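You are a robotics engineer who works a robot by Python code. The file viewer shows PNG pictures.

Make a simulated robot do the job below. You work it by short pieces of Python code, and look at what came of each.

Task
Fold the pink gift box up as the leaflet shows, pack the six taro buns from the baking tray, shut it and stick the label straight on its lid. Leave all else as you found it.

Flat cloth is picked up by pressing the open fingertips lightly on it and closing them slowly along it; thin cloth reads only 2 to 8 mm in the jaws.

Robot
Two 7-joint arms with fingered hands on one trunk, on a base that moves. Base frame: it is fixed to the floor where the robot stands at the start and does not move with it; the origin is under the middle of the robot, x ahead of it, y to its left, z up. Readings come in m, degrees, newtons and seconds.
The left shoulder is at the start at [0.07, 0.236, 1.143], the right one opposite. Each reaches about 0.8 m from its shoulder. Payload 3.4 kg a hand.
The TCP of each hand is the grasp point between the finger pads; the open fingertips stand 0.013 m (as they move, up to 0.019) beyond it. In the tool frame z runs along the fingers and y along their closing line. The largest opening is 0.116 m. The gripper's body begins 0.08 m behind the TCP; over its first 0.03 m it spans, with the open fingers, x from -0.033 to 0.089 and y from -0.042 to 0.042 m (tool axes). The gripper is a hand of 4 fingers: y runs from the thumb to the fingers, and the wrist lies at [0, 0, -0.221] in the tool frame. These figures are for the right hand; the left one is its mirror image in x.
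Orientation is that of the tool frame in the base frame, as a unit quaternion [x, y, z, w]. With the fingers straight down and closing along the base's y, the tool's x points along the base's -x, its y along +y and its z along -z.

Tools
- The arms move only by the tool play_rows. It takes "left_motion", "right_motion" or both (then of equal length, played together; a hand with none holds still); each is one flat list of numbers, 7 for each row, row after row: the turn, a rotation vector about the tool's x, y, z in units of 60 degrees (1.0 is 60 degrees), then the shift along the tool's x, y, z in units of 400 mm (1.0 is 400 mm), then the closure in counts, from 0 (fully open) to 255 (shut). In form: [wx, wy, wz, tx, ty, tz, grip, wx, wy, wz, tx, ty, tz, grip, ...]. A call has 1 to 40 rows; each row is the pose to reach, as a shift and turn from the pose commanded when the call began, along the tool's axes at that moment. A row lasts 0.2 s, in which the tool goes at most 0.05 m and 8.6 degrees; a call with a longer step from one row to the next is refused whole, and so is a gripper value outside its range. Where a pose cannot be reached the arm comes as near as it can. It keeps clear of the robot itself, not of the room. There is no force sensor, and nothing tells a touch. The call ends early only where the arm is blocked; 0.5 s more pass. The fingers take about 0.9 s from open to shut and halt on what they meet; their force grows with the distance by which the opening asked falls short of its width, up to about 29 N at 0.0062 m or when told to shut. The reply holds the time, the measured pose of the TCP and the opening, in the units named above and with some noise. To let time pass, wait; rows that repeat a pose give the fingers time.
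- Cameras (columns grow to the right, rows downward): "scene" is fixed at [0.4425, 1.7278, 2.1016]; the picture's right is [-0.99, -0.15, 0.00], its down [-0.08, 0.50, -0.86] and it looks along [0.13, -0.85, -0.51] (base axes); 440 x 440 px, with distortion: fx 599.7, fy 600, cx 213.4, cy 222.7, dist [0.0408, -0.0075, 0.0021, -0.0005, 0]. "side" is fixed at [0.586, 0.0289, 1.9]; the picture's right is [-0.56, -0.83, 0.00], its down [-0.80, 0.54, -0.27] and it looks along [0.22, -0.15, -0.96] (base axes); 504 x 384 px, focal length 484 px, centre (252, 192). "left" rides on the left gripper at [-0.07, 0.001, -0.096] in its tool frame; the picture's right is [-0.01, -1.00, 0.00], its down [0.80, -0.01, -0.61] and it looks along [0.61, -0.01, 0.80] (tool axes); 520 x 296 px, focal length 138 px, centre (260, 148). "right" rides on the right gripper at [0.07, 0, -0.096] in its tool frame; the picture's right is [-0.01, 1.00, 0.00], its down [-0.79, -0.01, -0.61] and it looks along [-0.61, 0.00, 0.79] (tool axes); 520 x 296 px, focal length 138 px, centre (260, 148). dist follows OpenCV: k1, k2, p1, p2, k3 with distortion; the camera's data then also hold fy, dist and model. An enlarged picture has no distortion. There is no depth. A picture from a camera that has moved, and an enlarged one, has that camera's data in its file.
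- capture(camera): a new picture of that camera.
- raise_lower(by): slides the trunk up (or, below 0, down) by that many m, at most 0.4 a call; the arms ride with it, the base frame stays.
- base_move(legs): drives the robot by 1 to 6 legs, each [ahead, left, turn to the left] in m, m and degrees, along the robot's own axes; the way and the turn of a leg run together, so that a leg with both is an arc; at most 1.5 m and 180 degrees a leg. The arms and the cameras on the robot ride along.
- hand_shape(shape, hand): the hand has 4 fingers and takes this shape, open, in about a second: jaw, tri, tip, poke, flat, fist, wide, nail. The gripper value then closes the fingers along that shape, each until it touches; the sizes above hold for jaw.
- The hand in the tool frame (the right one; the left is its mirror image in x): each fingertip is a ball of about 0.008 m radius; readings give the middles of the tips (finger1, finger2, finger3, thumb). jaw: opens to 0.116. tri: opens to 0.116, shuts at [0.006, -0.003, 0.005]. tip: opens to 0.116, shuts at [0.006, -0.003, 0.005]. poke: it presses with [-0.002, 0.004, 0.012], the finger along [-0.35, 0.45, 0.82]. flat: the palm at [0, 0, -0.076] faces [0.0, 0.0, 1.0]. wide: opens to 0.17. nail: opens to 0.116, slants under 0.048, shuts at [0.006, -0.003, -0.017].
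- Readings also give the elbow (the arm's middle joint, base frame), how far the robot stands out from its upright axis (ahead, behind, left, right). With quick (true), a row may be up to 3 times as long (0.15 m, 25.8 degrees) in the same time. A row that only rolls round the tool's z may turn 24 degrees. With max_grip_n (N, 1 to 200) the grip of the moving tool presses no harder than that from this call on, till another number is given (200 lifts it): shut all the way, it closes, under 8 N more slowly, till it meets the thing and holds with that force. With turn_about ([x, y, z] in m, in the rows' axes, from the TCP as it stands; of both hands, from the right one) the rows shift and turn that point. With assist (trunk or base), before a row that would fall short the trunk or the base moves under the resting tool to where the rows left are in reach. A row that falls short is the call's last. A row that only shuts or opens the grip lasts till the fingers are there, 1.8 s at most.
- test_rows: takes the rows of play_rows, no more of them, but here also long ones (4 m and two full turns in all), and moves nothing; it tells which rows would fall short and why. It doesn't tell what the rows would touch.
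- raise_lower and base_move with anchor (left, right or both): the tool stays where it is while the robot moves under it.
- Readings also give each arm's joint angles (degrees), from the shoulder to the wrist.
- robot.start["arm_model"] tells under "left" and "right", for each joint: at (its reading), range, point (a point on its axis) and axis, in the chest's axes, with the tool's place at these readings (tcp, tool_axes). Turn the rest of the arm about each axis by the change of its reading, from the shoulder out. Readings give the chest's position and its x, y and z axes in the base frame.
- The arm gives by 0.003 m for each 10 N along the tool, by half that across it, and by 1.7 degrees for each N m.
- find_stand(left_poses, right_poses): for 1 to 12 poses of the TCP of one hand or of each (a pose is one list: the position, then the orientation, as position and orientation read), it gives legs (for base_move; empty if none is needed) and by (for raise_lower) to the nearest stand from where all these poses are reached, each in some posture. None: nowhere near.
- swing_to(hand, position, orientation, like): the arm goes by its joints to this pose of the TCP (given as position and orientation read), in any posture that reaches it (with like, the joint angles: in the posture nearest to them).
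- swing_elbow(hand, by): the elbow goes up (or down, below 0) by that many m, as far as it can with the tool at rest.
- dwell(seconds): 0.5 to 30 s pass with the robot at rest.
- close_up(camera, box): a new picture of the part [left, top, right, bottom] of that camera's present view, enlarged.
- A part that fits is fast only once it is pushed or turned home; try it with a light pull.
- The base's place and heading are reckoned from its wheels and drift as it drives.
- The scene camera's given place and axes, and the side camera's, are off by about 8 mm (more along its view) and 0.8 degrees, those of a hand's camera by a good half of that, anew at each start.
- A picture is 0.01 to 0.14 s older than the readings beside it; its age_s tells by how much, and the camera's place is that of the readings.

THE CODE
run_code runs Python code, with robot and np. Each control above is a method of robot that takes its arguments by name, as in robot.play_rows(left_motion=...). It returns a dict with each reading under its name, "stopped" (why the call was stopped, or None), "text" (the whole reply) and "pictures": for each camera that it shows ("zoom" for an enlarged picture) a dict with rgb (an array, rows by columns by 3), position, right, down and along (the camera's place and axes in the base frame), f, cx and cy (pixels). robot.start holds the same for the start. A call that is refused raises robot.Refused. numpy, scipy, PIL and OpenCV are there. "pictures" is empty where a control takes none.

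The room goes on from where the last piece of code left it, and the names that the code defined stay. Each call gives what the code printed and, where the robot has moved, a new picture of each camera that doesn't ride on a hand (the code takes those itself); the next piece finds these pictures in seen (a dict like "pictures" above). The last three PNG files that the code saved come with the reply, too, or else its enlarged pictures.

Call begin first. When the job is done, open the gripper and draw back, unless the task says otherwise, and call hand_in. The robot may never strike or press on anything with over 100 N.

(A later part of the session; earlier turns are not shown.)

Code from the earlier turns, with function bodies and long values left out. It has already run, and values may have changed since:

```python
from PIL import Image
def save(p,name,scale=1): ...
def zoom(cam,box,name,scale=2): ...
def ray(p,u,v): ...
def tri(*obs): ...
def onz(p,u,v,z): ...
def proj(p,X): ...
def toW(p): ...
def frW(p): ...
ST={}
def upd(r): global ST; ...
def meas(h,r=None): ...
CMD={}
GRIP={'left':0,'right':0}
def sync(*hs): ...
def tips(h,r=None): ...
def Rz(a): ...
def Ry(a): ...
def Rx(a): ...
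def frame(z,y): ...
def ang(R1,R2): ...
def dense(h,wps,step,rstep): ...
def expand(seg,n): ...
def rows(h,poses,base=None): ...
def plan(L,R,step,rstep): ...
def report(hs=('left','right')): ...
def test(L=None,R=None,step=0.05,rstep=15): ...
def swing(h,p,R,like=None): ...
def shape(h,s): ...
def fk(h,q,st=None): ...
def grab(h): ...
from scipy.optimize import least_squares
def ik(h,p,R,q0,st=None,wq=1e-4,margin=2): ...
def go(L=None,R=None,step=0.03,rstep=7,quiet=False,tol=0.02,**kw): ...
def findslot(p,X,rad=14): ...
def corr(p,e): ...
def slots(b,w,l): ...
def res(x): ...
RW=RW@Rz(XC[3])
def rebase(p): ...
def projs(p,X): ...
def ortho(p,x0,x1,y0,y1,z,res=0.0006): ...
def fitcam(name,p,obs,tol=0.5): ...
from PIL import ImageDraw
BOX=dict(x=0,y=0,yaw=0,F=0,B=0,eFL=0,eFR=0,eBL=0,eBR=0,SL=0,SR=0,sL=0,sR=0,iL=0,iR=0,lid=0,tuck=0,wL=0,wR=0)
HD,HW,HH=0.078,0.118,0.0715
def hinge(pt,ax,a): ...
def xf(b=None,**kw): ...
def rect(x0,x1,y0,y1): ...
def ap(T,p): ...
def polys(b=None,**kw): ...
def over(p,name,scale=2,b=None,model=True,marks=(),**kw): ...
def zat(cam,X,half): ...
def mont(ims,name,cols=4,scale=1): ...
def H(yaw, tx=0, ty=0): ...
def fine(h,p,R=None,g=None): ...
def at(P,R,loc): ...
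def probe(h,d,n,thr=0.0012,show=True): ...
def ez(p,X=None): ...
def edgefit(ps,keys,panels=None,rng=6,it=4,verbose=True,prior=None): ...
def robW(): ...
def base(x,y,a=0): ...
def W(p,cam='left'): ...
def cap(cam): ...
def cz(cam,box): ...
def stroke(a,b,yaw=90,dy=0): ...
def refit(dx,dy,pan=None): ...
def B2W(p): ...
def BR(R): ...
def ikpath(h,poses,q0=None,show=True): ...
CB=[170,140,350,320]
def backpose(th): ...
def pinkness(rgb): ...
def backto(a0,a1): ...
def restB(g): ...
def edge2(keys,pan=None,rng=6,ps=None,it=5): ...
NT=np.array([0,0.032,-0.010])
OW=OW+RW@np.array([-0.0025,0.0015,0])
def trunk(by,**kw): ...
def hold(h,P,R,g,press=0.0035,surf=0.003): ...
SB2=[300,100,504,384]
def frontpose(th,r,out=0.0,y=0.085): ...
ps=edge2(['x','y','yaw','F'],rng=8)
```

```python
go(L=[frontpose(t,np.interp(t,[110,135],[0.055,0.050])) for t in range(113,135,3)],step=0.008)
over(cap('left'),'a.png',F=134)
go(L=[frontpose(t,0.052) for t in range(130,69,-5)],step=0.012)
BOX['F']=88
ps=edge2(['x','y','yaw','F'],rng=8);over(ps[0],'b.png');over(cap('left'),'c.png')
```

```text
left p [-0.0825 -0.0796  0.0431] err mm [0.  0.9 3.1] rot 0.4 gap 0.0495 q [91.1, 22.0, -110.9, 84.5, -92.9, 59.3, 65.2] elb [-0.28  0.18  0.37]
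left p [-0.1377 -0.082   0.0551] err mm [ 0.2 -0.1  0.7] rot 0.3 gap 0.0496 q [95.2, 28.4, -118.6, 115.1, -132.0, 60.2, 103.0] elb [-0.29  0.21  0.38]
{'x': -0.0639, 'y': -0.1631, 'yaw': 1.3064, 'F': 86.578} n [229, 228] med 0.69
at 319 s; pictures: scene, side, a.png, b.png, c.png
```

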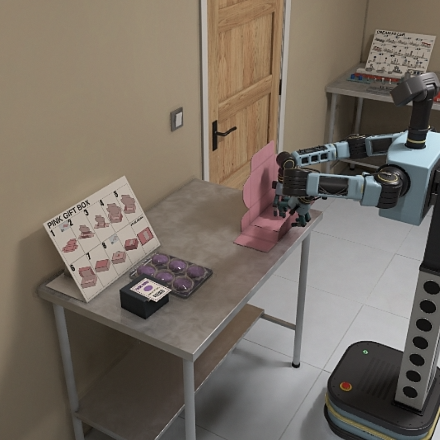

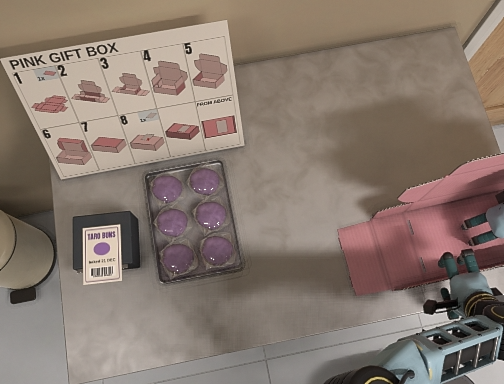

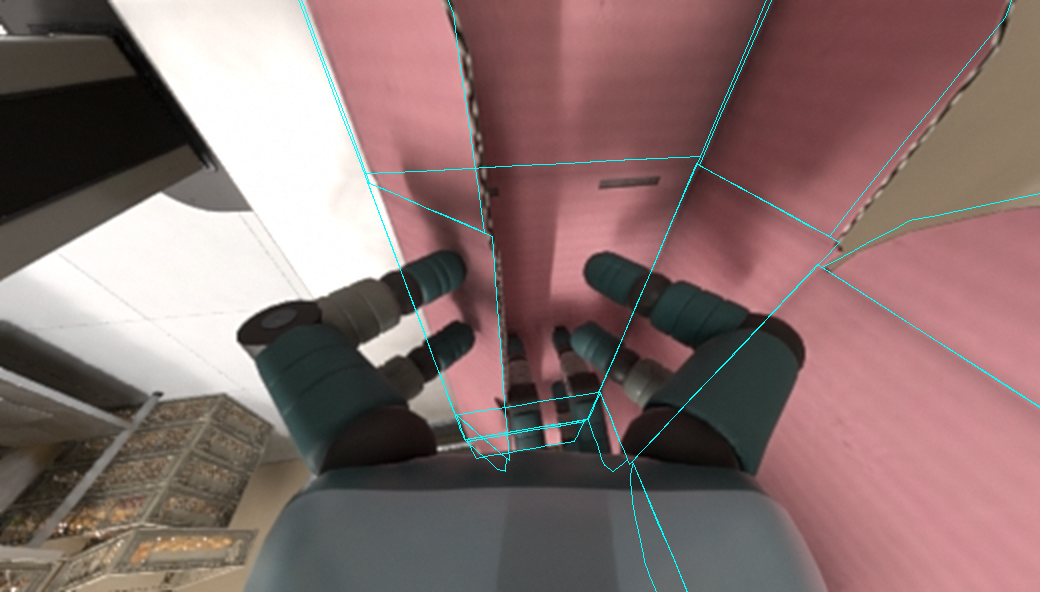

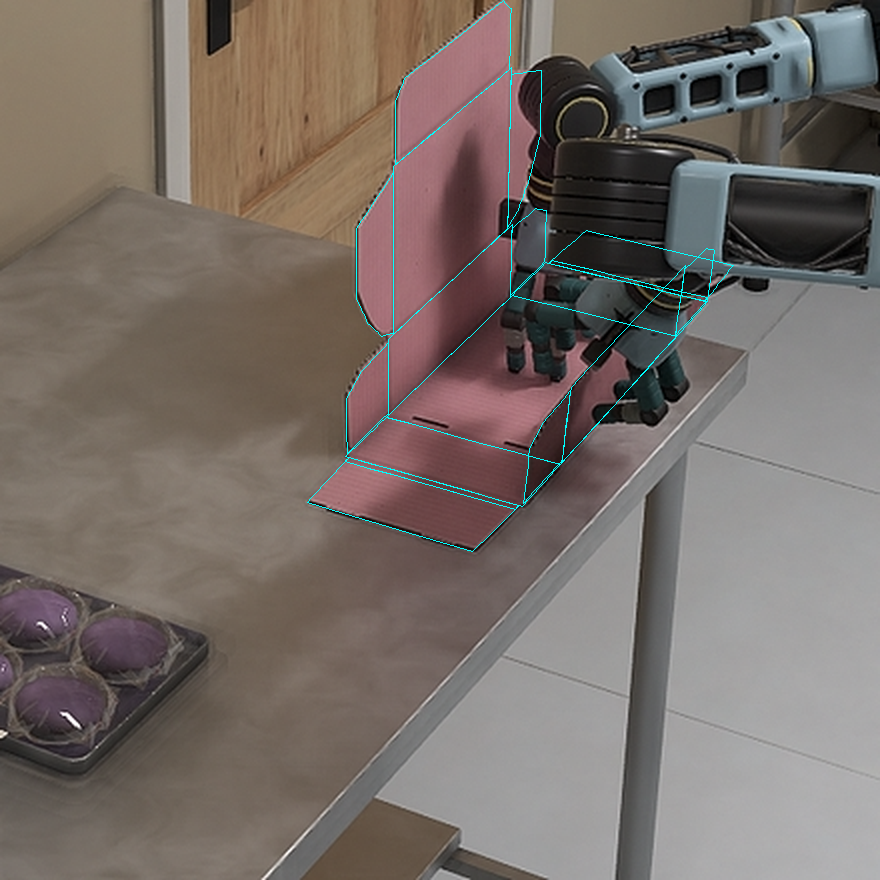

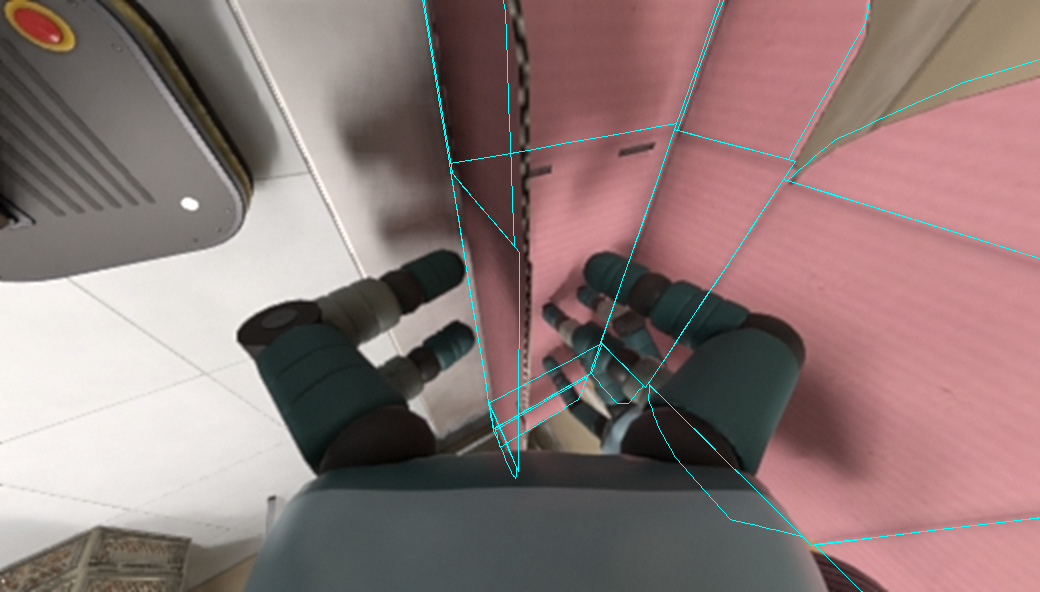

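```python
go(L=[(CMD['left'][0]+[-0.005,0,0.06],None),([-0.17,0.12,0.16],H(90))],R=[(CMD['right'][0]+[0,0,0.012],None),(CMD['right'][0]+[-0.02,0,0.12],None),([-0.17,-0.3,0.16],H(45))],step=0.02,quiet=True)
FB=np.array([0.026,-0.081]);L1,L2=0.046,0.049
def tipyz(shape,g):
    if shape=='nail': return np.array([np.interp(g,[0,100,140,170,180,215,255],[.066,.044,.0316,.0258,.0247,.017,.005]),np.interp(g,[0,100,140,170,180,215,255],[.005,.0,-.010,-.016,-.017,-.018,-.0185])])
    return np.array([np.interp(g,[0,110,165,200,255],[.066,.0415,.027,.0195,.006]),0.0045])
def knuckle(t):
    d=t-FB;D=min(np.linalg.norm(d),L1+L2-1e-4);u=d/np.linalg.norm(d);a=(L1*L1-L2*L2+D*D)/(2*D);return FB+a*u+np.sqrt(L1*L1-a*a)*np.array([u[1],-u[0]])
def handmodel(h,shape,g):
    t=tipyz(shape,g);k=knuckle(t);S=[];N=[];m=1 if h=='right' else -1
    for sx in (1,-1):
        for sy in (1,-1):
            nm='+' if sy>0 else '-'
            for f in np.linspace(0,1,7): q=t+(k-t)*f;S.append([sx*.019,sy*q[0],q[1],.008+.004*f]);N.append(('tip' if f<.2 else 'mid')+nm)
            for f in np.linspace(.2,1,5): q=k+(FB-k)*f;S.append([sx*.019,sy*q[0],q[1],.012]);N.append('prox'+nm)
    for x in (-.018,0,.018):
        for y in (-.027,-.009,.009,.027):
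            for z in (-.091,-.11): S.append([x,y,z,.015]);N.append('body')
    for x in (.045,.06,.075): S.append([m*x,0,-.1,.016]);N.append('cam')
    S.append([-m*.042,0,-.105,.016]);N.append('nub')
    for z,r in ((-.14,.038),(-.165,.038),(-.195,.042),(-.221,.052)): S.append([0,0,z,r]);N.append('wrist')
    return np.array(S),np.array(N)
def polydist(P,v):
    n=np.cross(v[1]-v[0],v[2]-v[0]);n/=np.linalg.norm(n);d=(P-v[0])@n;ins=np.ones(len(P),bool);ins2=ins.copy();best=np.full(len(P),9.)
    for i in range(len(v)):
        a,b=v[i-1],v[i];e=b-a;s=np.cross(e,P-a)@n;ins&=s>=0;ins2&=s<=0;t=np.clip((P-a)@e/(e@e),0,1);best=np.minimum(best,np.linalg.norm(P-a-t[:,None]*e,axis=1))
    return np.where(ins|ins2,np.abs(d),best)-0.0015
def clear(h,p,R,shape,g,thr=0.004,skip=(),**kw):
    S,N=handmodel(h,shape,g);P=p+S[:,:3]@R.T;out={}
    D={k:polydist(P,v)-S[:,3] for k,v in polys(**kw).items() if k not in skip}
    D['table']=np.where((P[:,0]>-.2)&(P[:,1]>-.297),P[:,2]-S[:,3],9)
    for k,d in D.items():
        for n in set(N[d<thr]): out[k+':'+str(n)]=round(float(d[N==n].min())*1000,1)
    return out
def overhand(p,h,name,scale=2):
    over(p,name,scale);im=Image.open(name);d=ImageDraw.Draw(im);S,N=handmodel(h,ST[h+'_shape'],GRIP[h]);q,R=meas(h);P=q+S[:,:3]@R.T;u=projs(p,P)*scale;z=(P-p['position'])@p['along']
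    for a,zz,s in zip(u,z,S):
        if zz>0.02: r=s[3]/zz*p['f']*scale;d.ellipse([a[0]-r,a[1]-r,a[0]+r,a[1]+r],outline=(255,255,0))
    im.save(name)
base(-0.53,-0.065)
overhand(zat('scene',CMD['left'][0]+[0,0,0.1],50),'left','a.png');overhand(cap('left'),'left','b.png')
```

```text
None (array([-0.5177, -0.068 ]), np.float64(0.5945651501618165))
at 326 s; pictures: scene, side, a.png, b.png
```

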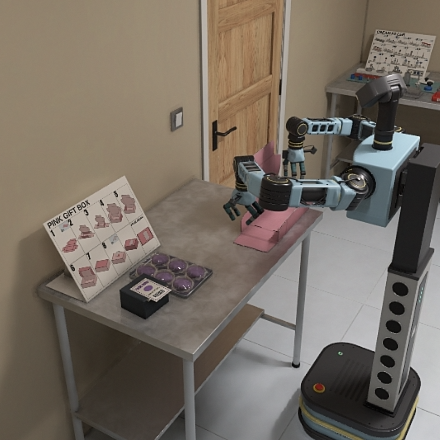

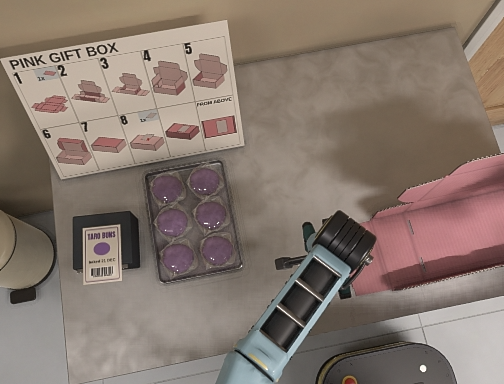

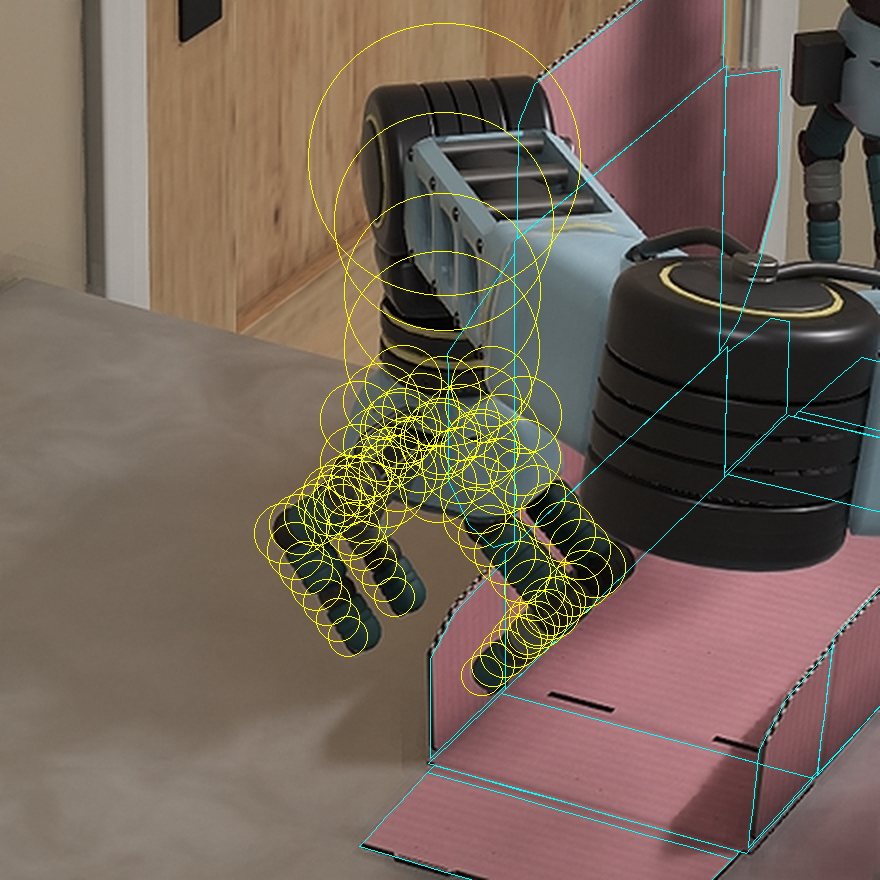

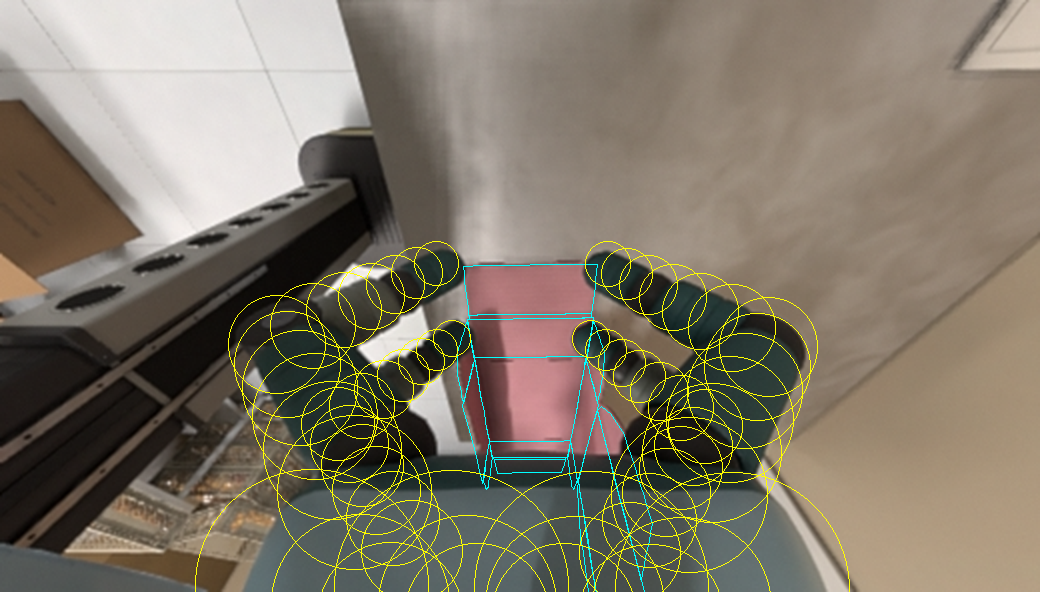

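```python
shape('left','jaw')
go(L=[(B2W([-0.04,0.12,0.14]),BR(H(90)),150)],quiet=True)
ps=edge2(['x','y','yaw','B','F'],rng=5)
a=cap('left');b0=dict(BOX);edgefit([a],['x','y','yaw'],rng=5,panels=['iL','SL']);edgefit([a],['F','B'],rng=5,panels=['eFL','eBL']);over(a,'a.png');bh=dict(BOX);BOX.update(b0)
```

```text
{'x': -0.062, 'y': -0.1644, 'yaw': 1.6735, 'B': 89.1831, 'F': 57.9979} n [184, 101] med 0.52
{'x': -0.057, 'y': -0.1597, 'yaw': 2.3879} n [11] med 0.09
{'F': 118.0509, 'B': 89.645} n [12] med 0.52
at 330 s; pictures: scene, side, a.png
```

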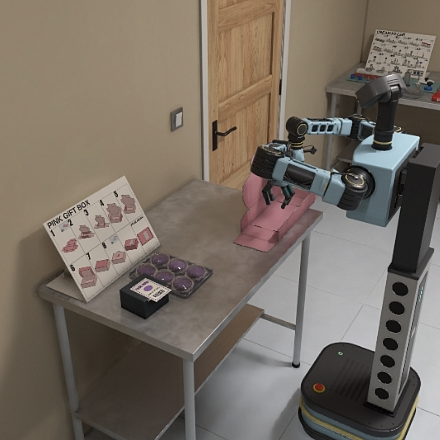

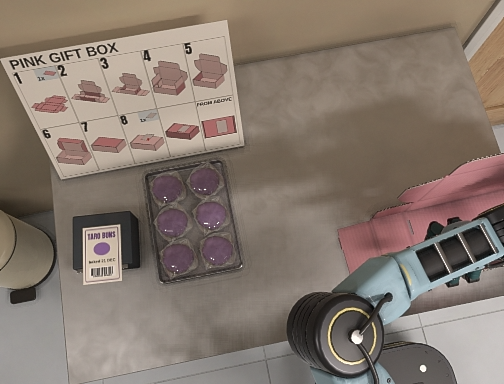

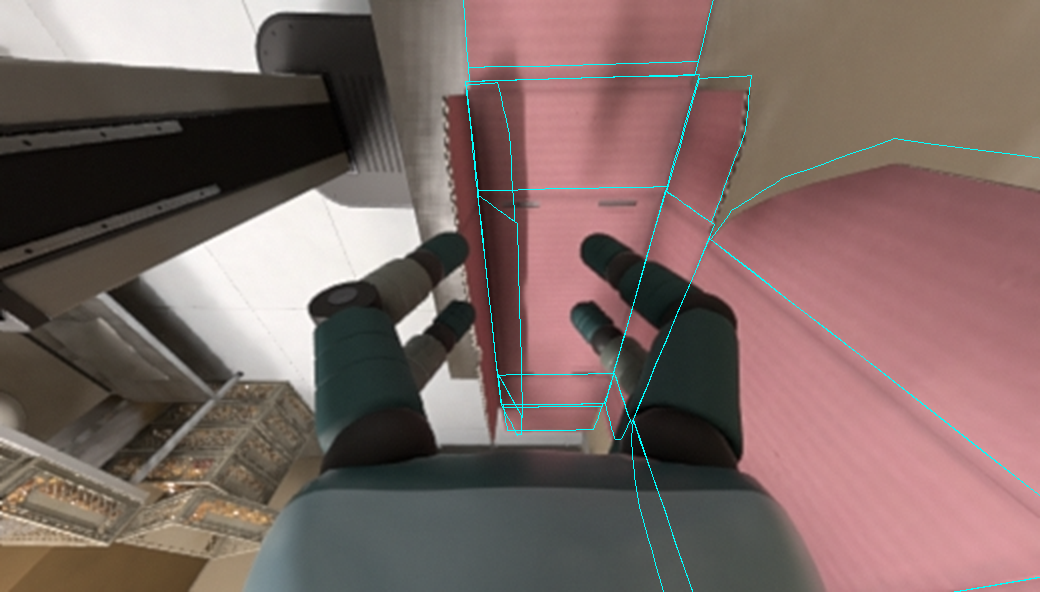

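```python
def clickfit(keys,obs,scale=2,apply=True):
    sc={k:(0.001 if k in('x','y') else 1.0) for k in keys}
    def mk(x): return dict(BOX,**{k:BOX[k]+v*sc[k] for k,v in zip(keys,x)})
    def f(x):
        T=xf(mk(x));return np.r_[np.concatenate([projs(p,ap(T[k],[[l[0],l[1],l[2] if len(l)>2 else 0.0015]]))[0]-np.array(u)/scale for p,k,l,u in obs]),x*0.01]
    s=least_squares(f,np.zeros(len(keys)));b=mk(s.x);print({k:round(float(b[k]),4) for k in keys},(s.fun[:-len(keys)]*scale).round(1))
    if apply: BOX.update(b)
    return b
BOX.update(x=-0.0636,y=-0.1635,yaw=1.45,F=88,B=89)
b=clickfit(['x','y','yaw','F','B'],[(a,'bot',(.0411,.1149,.003),(617,203)),(a,'bot',(-.0411,.1149,.003),(521,205)),(a,'bot',(.0411,-.1149,.003),(597,372)),(a,'eFL',(-.080,.191),(466,96)),(a,'eBL',(.080,.191),(696,90)),(a,'eFL',(-.131,.191),(444,97)),(a,'eBL',(.131,.191),(748,91))],apply=False)
over(a,'a.png',b=b)
```

```text
{'x': -0.0551, 'y': -0.1655, 'yaw': 2.9636, 'F': 85.8169, 'B': 88.7527} [ 3.1 -0.1  1.8  0.8 -8.6  2.4  0.   1.4  0.4 -1.7  0.1  2.7 -0.1 -3.2]
at 330 s; pictures: a.png
```

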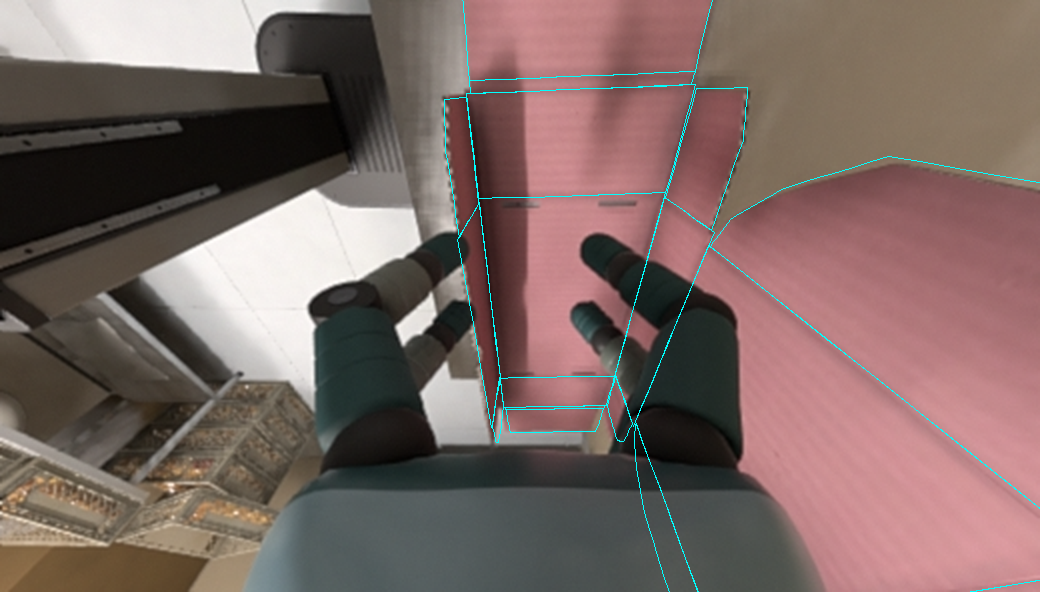

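```python
def drift(dx,dy):
    global OW
    OW=OW+RW@np.array([dx,dy,0]);sync()
drift(0.005,-0.002);BOX['F']=87
Rp=BR(H(90));Pp=B2W([-0.0805,0.0,0.045])
go(L=[(Pp+[0,0,0.07],Rp,170)],quiet=True);fine('left',Pp+[0,0,0.055],Rp)
go(L=[(Pp,Rp)],step=0.015,quiet=True)
over(cap('left'),'a.png')
go(L=[(None,None,225),(None,None,255)],max_grip_n=20)
over(cap('left'),'b.png')
```

```text
{'stopped in row 2 (right hand)': 'the arm was blocked; the commanded pose is now the measured one'}
STOPPED stopped in row 2 (right hand): the arm was blocked; the commanded pose is now the measured one []
left p [-0.1417 -0.1626  0.1087] err mm [2.4 2.9 8.7] rot 5.3 gap 0.0399 q [100.4, -0.1, -106.6, 90.5, -79.2, 68.7, 90.4] elb [-0.19  0.15  0.41]
Traceback (most recent call last):
  File "code63", line 7, in <module>
    go(L=[(Pp+[0,0,0.07],Rp,170)],quiet=True);fine('left',Pp+[0,0,0.055],Rp)
                                              ~~~~^^^^^^^^^^^^^^^^^^^^^^^^^^
  File "code20", line 8, in fine
    upd(robot.dwell(seconds=0.5));sync(h);go(**{h[0].upper():[(p,R,g)]},step=0.015,quiet=True)
                                          ~~^^^^^^^^^^^^^^^^^^^^^^^^^^^^^^^^^^^^^^^^^^^^^^^^^^
  File "code14", line 15, in go
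    print('STOPPED',r['stopped'],bad);report(out);sync(*out);raise RuntimeError('stopped')
                                                             ^^^^^^^^^^^^^^^^^^^^^^^^^^^^^
RuntimeError: stopped
at 333 s; pictures: scene, side
```

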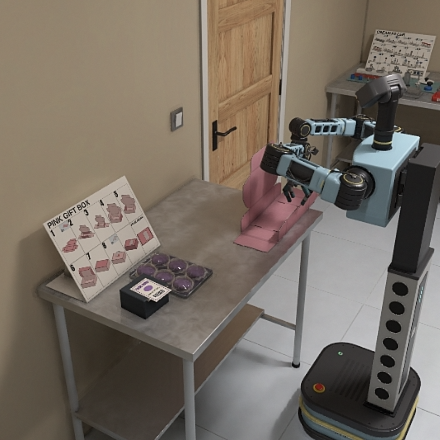

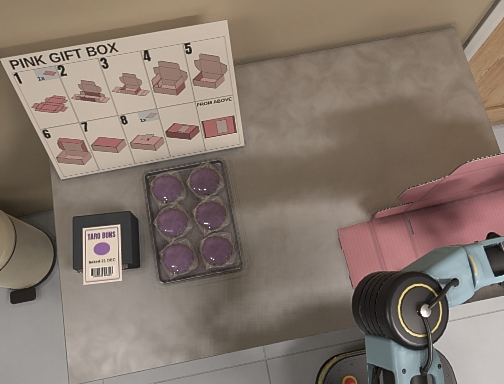

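```python
print(ST['text']);sync();report()
def armspheres(h,p,R,g,q=None):
    S,N=handmodel(h,ST[h+'_shape'] if ST[h+'_shape']=='nail' else 'jaw',g);P=p+S[:,:3]@R.T;r=S[:,3]
    if q is not None:
        J=fk(h,q)[2];w=p-0.221*R[:,2];F=np.linspace(J[3],w,8);P=np.r_[P,F];r=np.r_[r,np.linspace(.055,.045,8)]
    return P,r
def gapLR(pl,pr,ql=None,qr=None):
    A,ra=armspheres('left',*pl,ql);B,rb=armspheres('right',*pr,qr);return (np.linalg.norm(A[:,None]-B[None],axis=-1)-ra[:,None]-rb[None]).min()
print(gapLR((*meas('left'),GRIP['left']),(*meas('right'),GRIP['right']),ST['left_joint angles'],ST['right_joint angles']))
save(zat('scene',[-0.1,-0.2,0.2],60),'a.png',2)
```

```text
time_s: 333.5
left_position: [0.428, -0.4436, 0.9682]
left_orientation: [-0.573, 0.818, -0.022, -0.036]
left_finger_gap: 0.0399
left_shape: jaw
left_fingertips: [[-0.0184, 0.0282, 0.004], [0.0195, 0.0267, 0.0027], [0.0194, -0.0283, 0.0045], [-0.0193, -0.0279, 0.0039]]
left_joint angles: [100.4, -0.1, -106.6, 90.5, -79.2, 68.7, 90.4]
left_elbow: [0.5082, -0.1421, 1.2706]
right_position: [0.4468, -0.5362, 1.0131]
right_orientation: [-0.215, 0.976, 0.005, 0.016]
right_finger_gap: 0.0682
right_shape: jaw
right_fingertips: [[0.0192, 0.0412, 0.0048], [-0.0189, 0.0544, 0.0018], [-0.019, -0.0403, 0.0042], [0.0188, -0.0409, 0.0055]]
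right_joint angles: [74.0, 51.2, -70.7, 114.1, 83.2, -98.0, -77.3]
right_elbow: [0.187, -0.6964, 1.1852]
left joints allow a turn about the tool's z of: [260.0, -100.0]
trunk travel left (down, up): [-0.736, 0.204]
robot x, y, heading: [0.1171, -0.2031, -22.9]
stands out: [0.505, 0.263, 0.295, 0.503]
chest position: [0.1176, -0.2014, 1.229]
chest axes: [[0.9205, -0.3908, -0.0028], [0.3908, 0.9205, 0.0002], [0.0025, -0.0013, 1.0]]
stopped in row 2 (right hand): the arm was blocked; the commanded pose is now the measured one
left p [-0.1417 -0.1626  0.1087] err mm [0. 0. 0.] rot 0.0 gap 0.0399 q [100.4, -0.1, -106.6, 90.5, -79.2, 68.7, 90.4] elb [-0.19  0.15  0.41]
right p [-0.0876 -0.2401  0.1536] err mm [0. 0. 0.] rot 0.0 gap 0.0682 q [74.0, 51.2, -70.7, 114.1, 83.2, -98.0, -77.3] elb [-0.26 -0.49  0.33]
-0.005694917092509716
at 333 s; pictures: a.png
```

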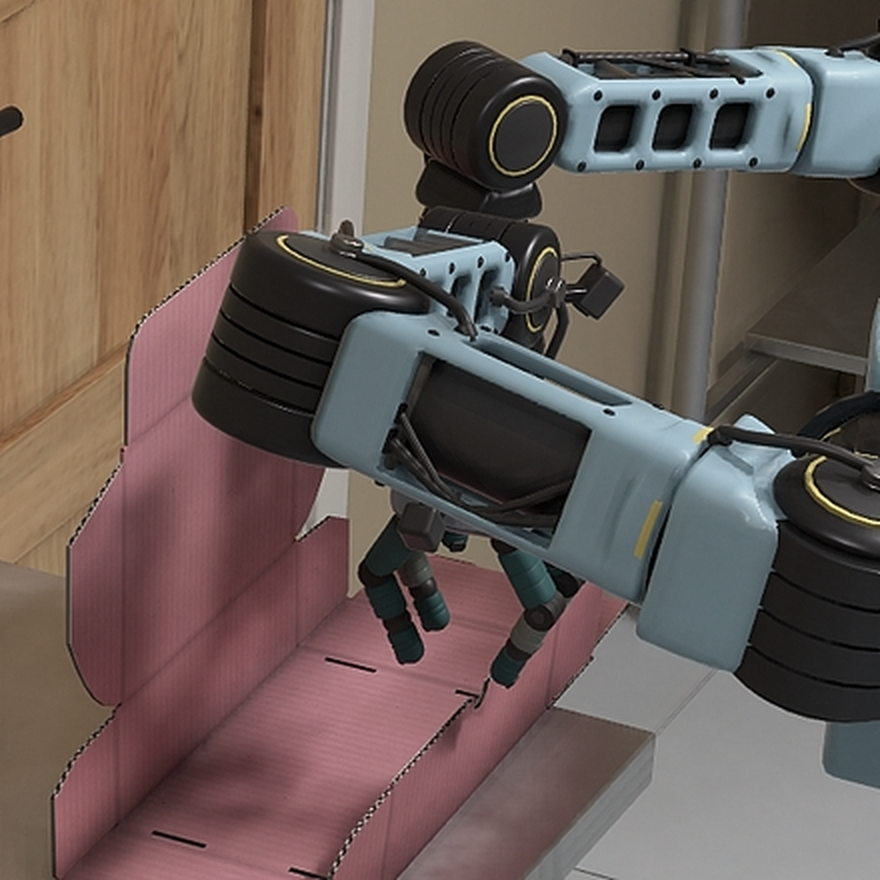

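```python
go(L=[(CMD['left'][0]+[0,0.03,0.0],None)],R=[(CMD['right'][0]+[0,-0.03,0.0],None)],step=0.01,tol=0.03)
sync()
go(L=[(B2W([-0.08,0.03,0.12]),BR(H(90)))],R=[([-0.16,-0.42,0.16],H(60))]);print(ST['right_fingertips'],ST['left_fingertips'])
_go=go
def go(L=None,R=None,step=0.03,rstep=7,mingap=0.012,**kw):
    out=plan(L,R,step,rstep);n=len(next(iter(out.values())));qs={h:np.array(ST[h+'_joint angles']) for h in('left','right')};g0=None
    for i in sorted(set(list(range(0,n,2))+[n-1])):
        ps={h:(out[h][i] if h in out else (*CMD[h],GRIP[h])) for h in qs}
        if np.linalg.norm(ps['left'][0]-ps['right'][0])>0.45: continue
        for h in out: qs[h]=ik(h,ps[h][0],ps[h][1],qs[h])[0]
        g=gapLR(ps['left'],ps['right'],qs['left'],qs['right'])
        if g<mingap: raise RuntimeError('hands too near: row %d gap %.3f'%(i,g))
    return _go(L,R,step,rstep,**kw)
```

```text
left p [-0.1413 -0.1313  0.1091] err mm [0.4 1.4 0.4] rot 2.1 gap 0.0402 q [101.9, 4.6, -107.6, 95.7, -79.6, 69.6, 90.0] elb [-0.19  0.17  0.42]
right p [-0.0887 -0.2689  0.1539] err mm [-1.1  1.2  0.3] rot 0.9 gap 0.0662 q [73.4, 55.7, -69.7, 114.5, 84.0, -98.1, -80.5] elb [-0.28 -0.51  0.33]
left p [-0.1432 -0.1379  0.1191] err mm [ 1.1 -2.4 -0.9] rot 0.2 gap 0.0402 q [102.9, 1.9, -106.7, 93.1, -77.6, 73.2, 88.7] elb [-0.19  0.16  0.42]
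right p [-0.1606 -0.4203  0.1629] err mm [-0.6 -0.3  2.9] rot 0.3 gap 0.0662 q [67.9, 90.8, -64.9, 125.9, 91.7, -92.0, -114.5] elb [-0.43 -0.57  0.37]
[[0.0192, 0.0412, 0.0048], [-0.0189, 0.0429, 0.0037], [-0.019, -0.0403, 0.0042], [0.0188, -0.0409, 0.0055]] [[-0.0184, 0.0282, 0.004], [0.0195, 0.0267, 0.0027], [0.0183, -0.0272, 0.0051], [-0.0193, -0.0279, 0.0039]]
at 337 s; pictures: scene, side
```

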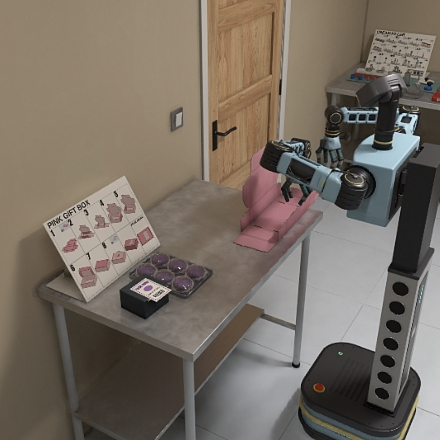

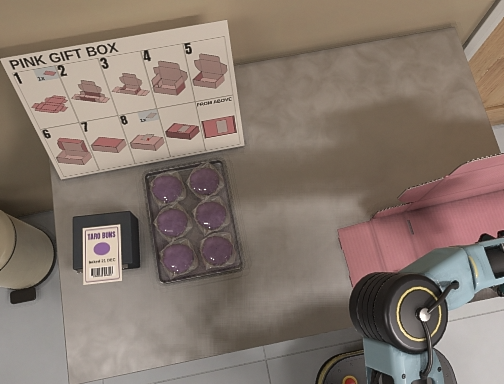

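```python
go(L=[(Pp+[0,0,0.07],Rp,170)],quiet=True);fine('left',Pp+[0,0,0.055],Rp)
go(L=[(Pp,Rp)],step=0.015,quiet=True)
over(cap('left'),'a.png')
go(L=[(None,None,225),(None,None,255)],max_grip_n=20)
over(cap('left'),'b.png')
```

```text
left p [-0.1435 -0.1667  0.0444] err mm [ 0.5 -1.2 -0.6] rot 0.4 gap 0.0106 q [94.3, -6.8, -112.6, 83.1, -82.7, 67.4, 88.9] elb [-0.19  0.12  0.38]
at 342 s; pictures: scene, side, a.png, b.png
```

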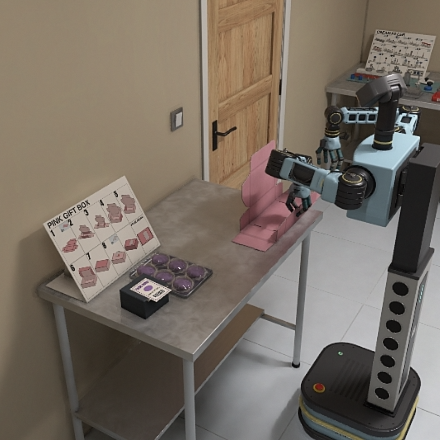

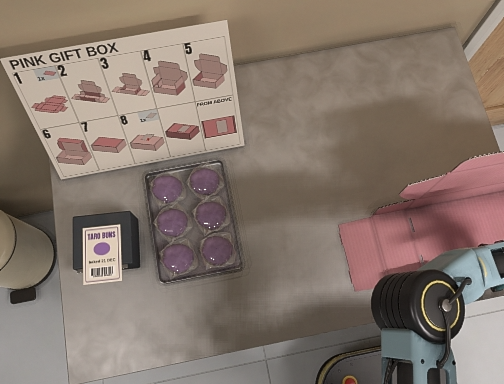

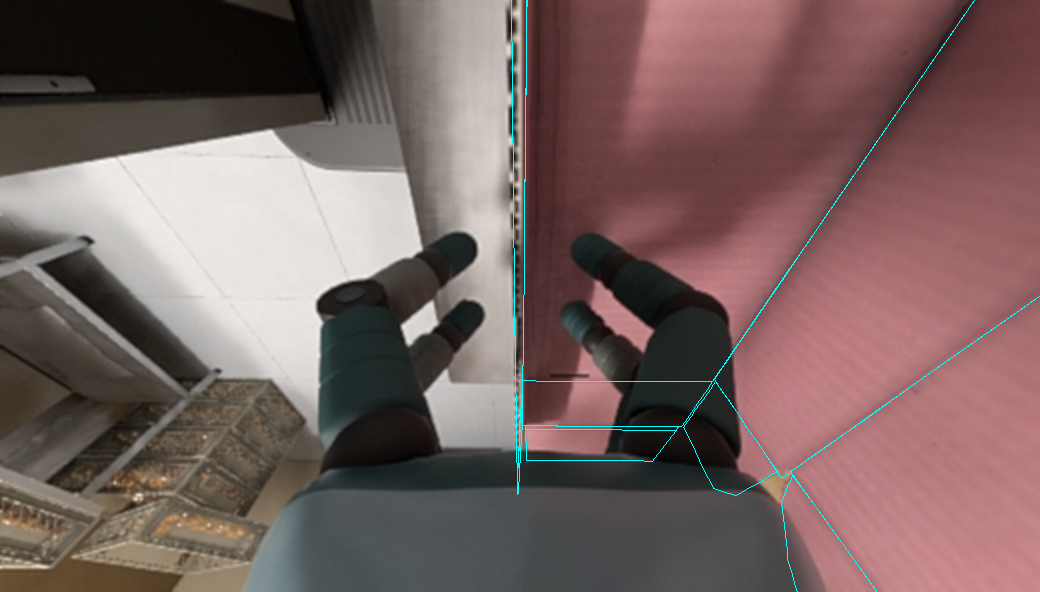

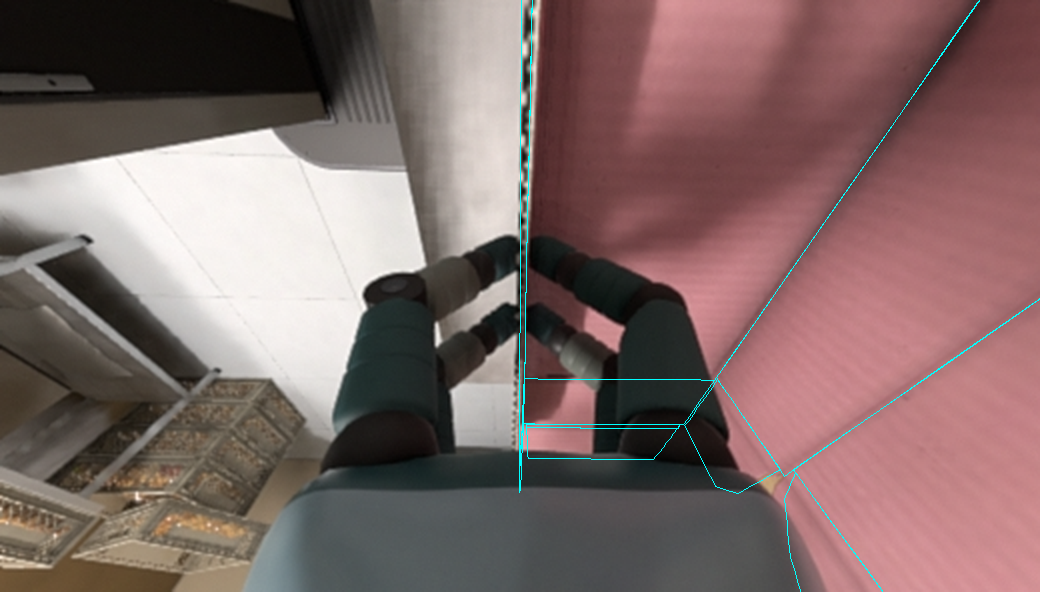

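```python
upd(robot.dwell(seconds=0.5));print(ST['left_finger_gap'])
go(L=[([-0.1605,-0.062,0.046],H(90))],step=0.012)
go(L=[(None,None,170),(None,None,170),([-0.1605,-0.062,0.12],None),([-0.25,0.2,0.16],None)],quiet=True)
BOX.update(x=-0.08,y=-0.061,yaw=0,F=87,B=89);CB=[170,140,350,320];SB2=[260,120,504,384]
def edge2(keys,pan=None,rng=6,ps=None,it=5):
    ps=ps or [cz('scene',CB),cz('side',SB2)];edgefit(ps,keys,panels=pan,rng=rng,it=it);return ps
ps=edge2(['x','y','yaw'],rng=8,pan=['iL','SL','iR','SR']);edge2(['x','y','yaw','B','F'],ps=ps,rng=4);over(ps[0],'a.png');over(ps[1],'b.png')
```

```text
0.0106
left p [-0.1608 -0.063   0.0456] err mm [-0.3 -1.  -0.4] rot 0.2 gap 0.0109 q [99.5, 12.8, -117.0, 106.9, -88.0, 63.5, 90.8] elb [-0.19  0.21  0.4 ]
left hand would fall short: row 13, 14, 15 (row 13: joint 4 at its end (1 is at the shoulder); short by 0.018 m and 0.0 degrees; the last pose is in reach with the trunk moved by -0.1 m; with assist the robot looks for a place from which the rows are in reach)
left fingertips at the last pose, as now bent (base frame): [[0.474, -0.048, 1.02], [0.458, -0.082, 1.019], [0.47, -0.087, 1.019], [0.486, -0.054, 1.019]]
Traceback (most recent call last):
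  File "code67", line 4, in <module>
    go(L=[(None,None,170),(None,None,170),([-0.1605,-0.062,0.12],None),([-0.25,0.2,0.16],None)],quiet=True)
    ~~^^^^^^^^^^^^^^^^^^^^^^^^^^^^^^^^^^^^^^^^^^^^^^^^^^^^^^^^^^^^^^^^^^^^^^^^^^^^^^^^^^^^^^^^^^^^^^^^^^^^^
  File "code65", line 14, in go
    return _go(L,R,step,rstep,**kw)
  File "code14", line 8, in go
    print(t['text'][:600]);raise RuntimeError('would fall short')
                           ^^^^^^^^^^^^^^^^^^^^^^^^^^^^^^^^^^^^^^
RuntimeError: would fall short
at 345 s; pictures: scene, side
```

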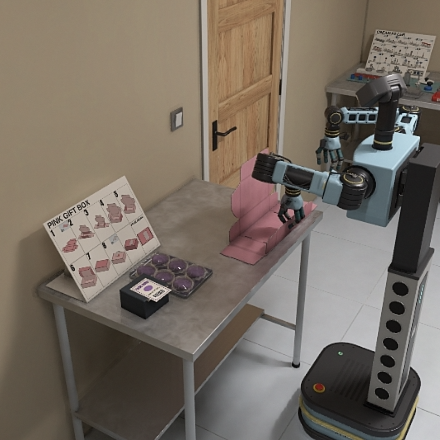

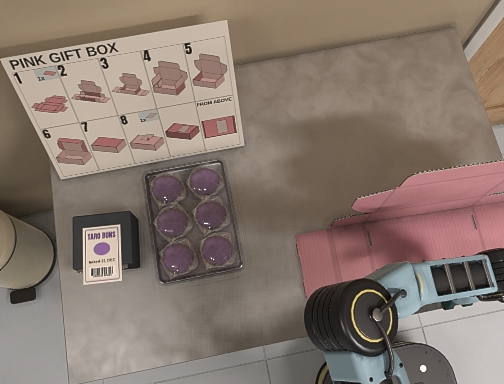

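```python
print(ST['left_fingertips'])
go(L=[(None,None,170),(None,None,170),([-0.1605,-0.062,0.12],None),([-0.17,0.1,0.14],None),([-0.2,0.36,0.16],None)],quiet=True,max_grip_n=200)
BOX.update(x=-0.08,y=-0.061,yaw=0,F=87,B=89);CB=[170,140,350,320];SB2=[260,120,504,384]
def edge2(keys,pan=None,rng=6,ps=None,it=5):
    ps=ps or [cz('scene',CB),cz('side',SB2)];edgefit(ps,keys,panels=pan,rng=rng,it=it);return ps
ps=edge2(['x','y','yaw'],rng=8,pan=['iL','SL','iR','SR']);edge2(['x','y','yaw','B','F'],ps=ps,rng=4);over(ps[0],'a.png');over(ps[1],'b.png')
```

```text
[[-0.0188, 0.0062, 0.0012], [0.0194, 0.0064, 0.0018], [0.0194, -0.0062, 0.0021], [-0.0185, -0.0072, 0.0021]]
{'x': -0.0771, 'y': -0.0681, 'yaw': -2.3872} n [85, 61] med 0.69
{'x': -0.078, 'y': -0.068, 'yaw': -2.448, 'B': 88.6211, 'F': 87.5728} n [291, 329] med 0.41
at 350 s; pictures: scene, side, a.png, b.png
```

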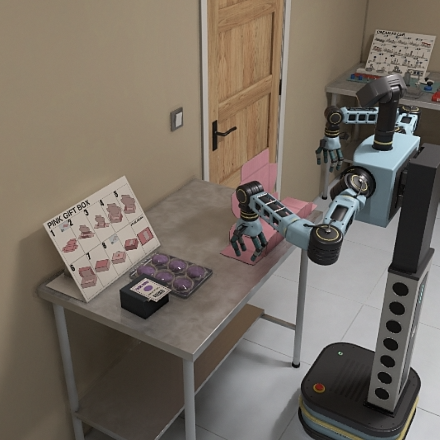

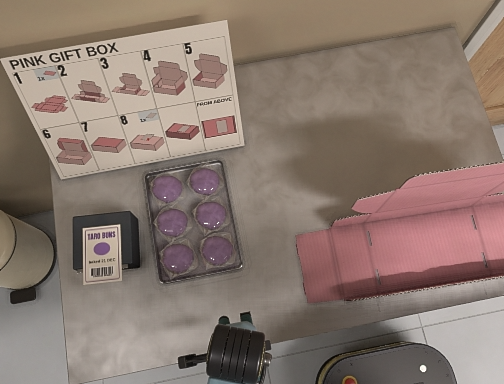

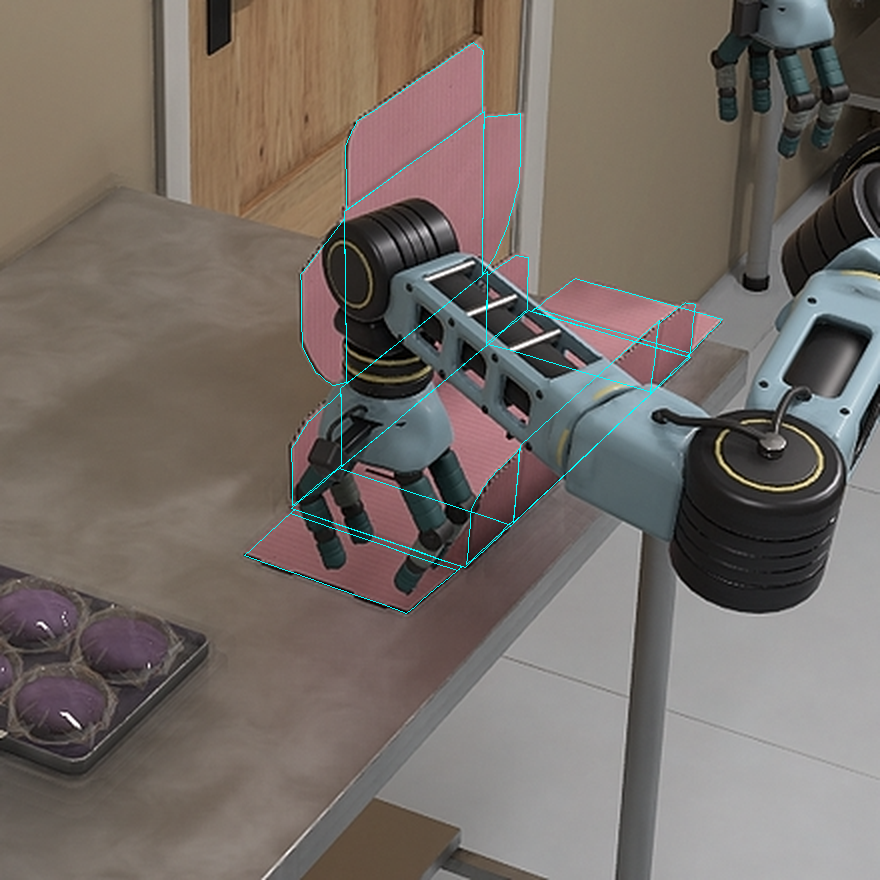

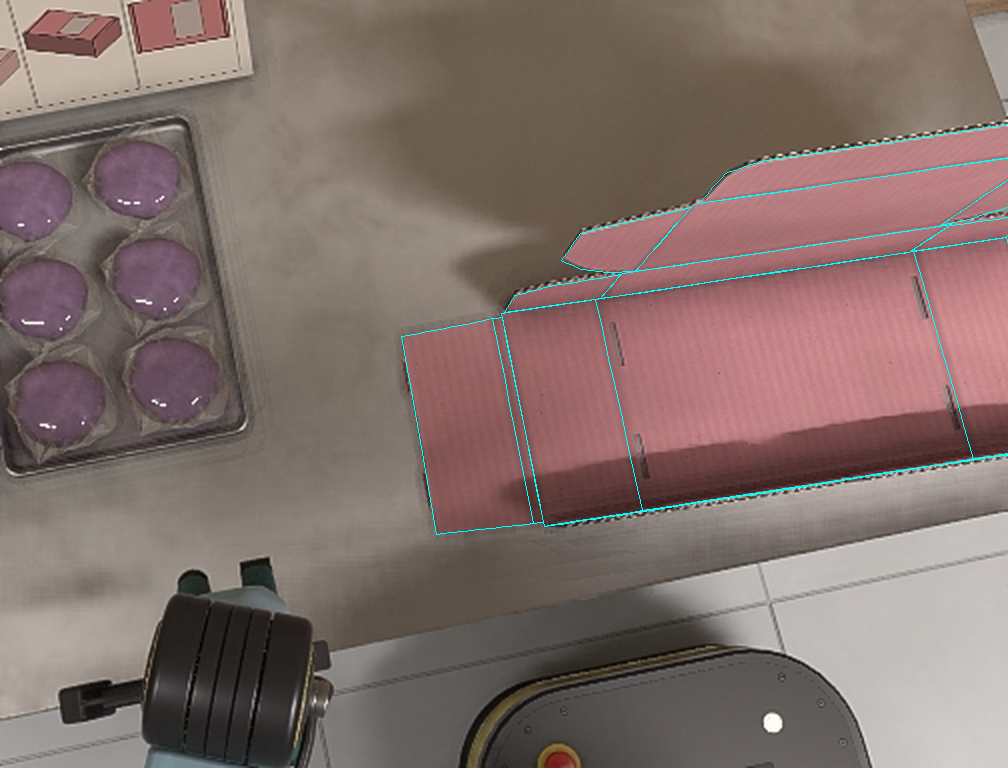

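```python
_hm=handmodel
def handmodel(h,shape,g):
    if shape!='poke': return _hm(h,shape,g)
    S0,N0=_hm(h,'jaw',0);keep=np.isin(N0,['body','cam','nub','wrist']);S=list(S0[keep]);N=list(N0[keep]);m=1 if h=='right' else -1
    t=np.array([.013,-.021]);k=knuckle(t)
    for sx,sy in ((1,1),(-1,1),(-1,-1)):
        for f in np.linspace(0,1,7): q=t+(k-t)*f;S.append([m*sx*.019,sy*q[0],q[1],.008+.004*f]);N.append('curl')
        for f in np.linspace(.2,1,5): q=k+(FB-k)*f;S.append([m*sx*.019,sy*q[0],q[1],.012]);N.append('prox')
    a=np.array([m*.001,0,.006]);b=np.array([m*.018,-.022,-.034]);c=np.array([m*.019,-.026,-.081])
    for f in np.linspace(0,1,7): S.append([*(a+(b-a)*f),.008+.003*f]);N.append('tip' if f<.1 else 'thumb')
    for f in np.linspace(.2,1,5): S.append([*(b+(c-b)*f),.012]);N.append('prox')
    return np.array(S),np.array(N)
def armspheres(h,p,R,g,q=None):
    S,N=handmodel(h,ST[h+'_shape'] if ST[h+'_shape'] in('nail','poke') else 'jaw',g);P=p+S[:,:3]@R.T;r=S[:,3]
    if q is not None:
        J=fk(h,q)[2];w=p-0.221*R[:,2];F=np.linspace(J[3],w,8);P=np.r_[P,F];r=np.r_[r,np.linspace(.055,.045,8)]
    return P,r
PK=np.array([0,0,0.006])
def earpose(fb,s,th,r=0.052,z=0.048,out=0.0,dz=0):
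    # fb=+1 back, -1 front; s=+1 left, -1 right
    nm='e'+('B' if fb>0 else 'F')+('L' if s>0 else 'R');T=xf(**{nm:th})[nm]
    P=ap(T,[fb*(HD+z),s*(HW+r),0.0015-0.0095-out])+[0,0,dz]
    if fb>0: tx=np.interp(th,[0,30,60,100,140],[0,0,14,20,22]);ty=np.interp(th,[0,30,60,100,140],[42,42,30,15,10])
    else: tx=5;ty=12
    R=BR(H(90,tx,-s*ty));return at(P,R,PK),R
for fb in (1,-1):
    nm='e'+('B' if fb>0 else 'F')+'R'
    for th in (0,15,30,45,60,75,90,105,120,136):
        print(nm,th,clear('right',*earpose(fb,-1,th),'poke',0,**{nm:th,**({'eBR':90} if fb<0 else {})}))
ikpath('right',[earpose(1,-1,t) for t in (0,60,136)]+[earpose(-1,-1,t) for t in (0,60,136)]);
```

```text
eBR 0 {'eBR:tip': 0.0, 'eBR:curl': 2.4, 'eBR:thumb': 3.1}
eBR 15 {'eBR:tip': 0.2}
eBR 30 {'eBR:tip': 0.4}
eBR 45 {'eBR:tip': 0.6}
eBR 60 {'eBR:tip': 0.8, 'wR:prox': -4.8, 'wR:curl': -12.0}
eBR 75 {'eBR:tip': 0.9, 'wR:curl': -1.8}
eBR 90 {'eBR:tip': 0.9}
eBR 105 {'eBR:tip': 0.9}
eBR 120 {'eBR:tip': 0.8, 'eBR:thumb': 3.4}
eBR 136 {'lid:curl': -0.0, 'eBR:tip': 0.6, 'eBR:thumb': 2.2}
eFR 0 {'eFR:tip': -0.0, 'eFR:curl': 3.9, 'eFR:thumb': -7.7}
eFR 15 {'eFR:tip': 0.2, 'eFR:thumb': -5.0}
eFR 30 {'eFR:tip': 0.5, 'eFR:thumb': -2.1}
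eFR 45 {'eFR:tip': 0.7, 'eFR:thumb': 0.7}
eFR 60 {'eFR:tip': 0.8, 'eFR:curl': 3.4, 'eFR:thumb': 2.2}
eFR 75 {'eFR:tip': 0.9, 'eFR:curl': 2.3, 'eFR:thumb': 3.6}
eFR 90 {'eFR:tip': 1.0, 'eFR:curl': 3.0}
eFR 105 {'eFR:tip': 0.9}
eFR 120 {'eFR:tip': 0.9}
eFR 136 {'F:curl': 0.5, 'eFR:tip': 0.7, 'eFR:curl': 1.4}
[  52.   49.  -59.   77.  107.  -69. -164.] 0.0 0.0 elb [-0.29 -0.49  0.26]
[  46.   61.  -62.  109.   81.  -56. -142.] 0.0 0.0 elb [-0.33 -0.52  0.27]
[  54.   43.  -72.  115.   47.  -76. -111.] 0.0 0.0 elb [-0.27 -0.46  0.25]
[  49.   68.  -69.  134.   68.  -74. -114.] 0.0 0.0 elb [-0.35 -0.54  0.3 ]
[  53.   59.  -69.  123.   70.  -78. -117.] 0.0 0.0 elb [-0.32 -0.52  0.28]
[  56.   46.  -72.  119.   65.  -82. -109.] 0.0 0.0 elb [-0.27 -0.47  0.26]
at 350 s; pictures: none, as the robot has not moved
```

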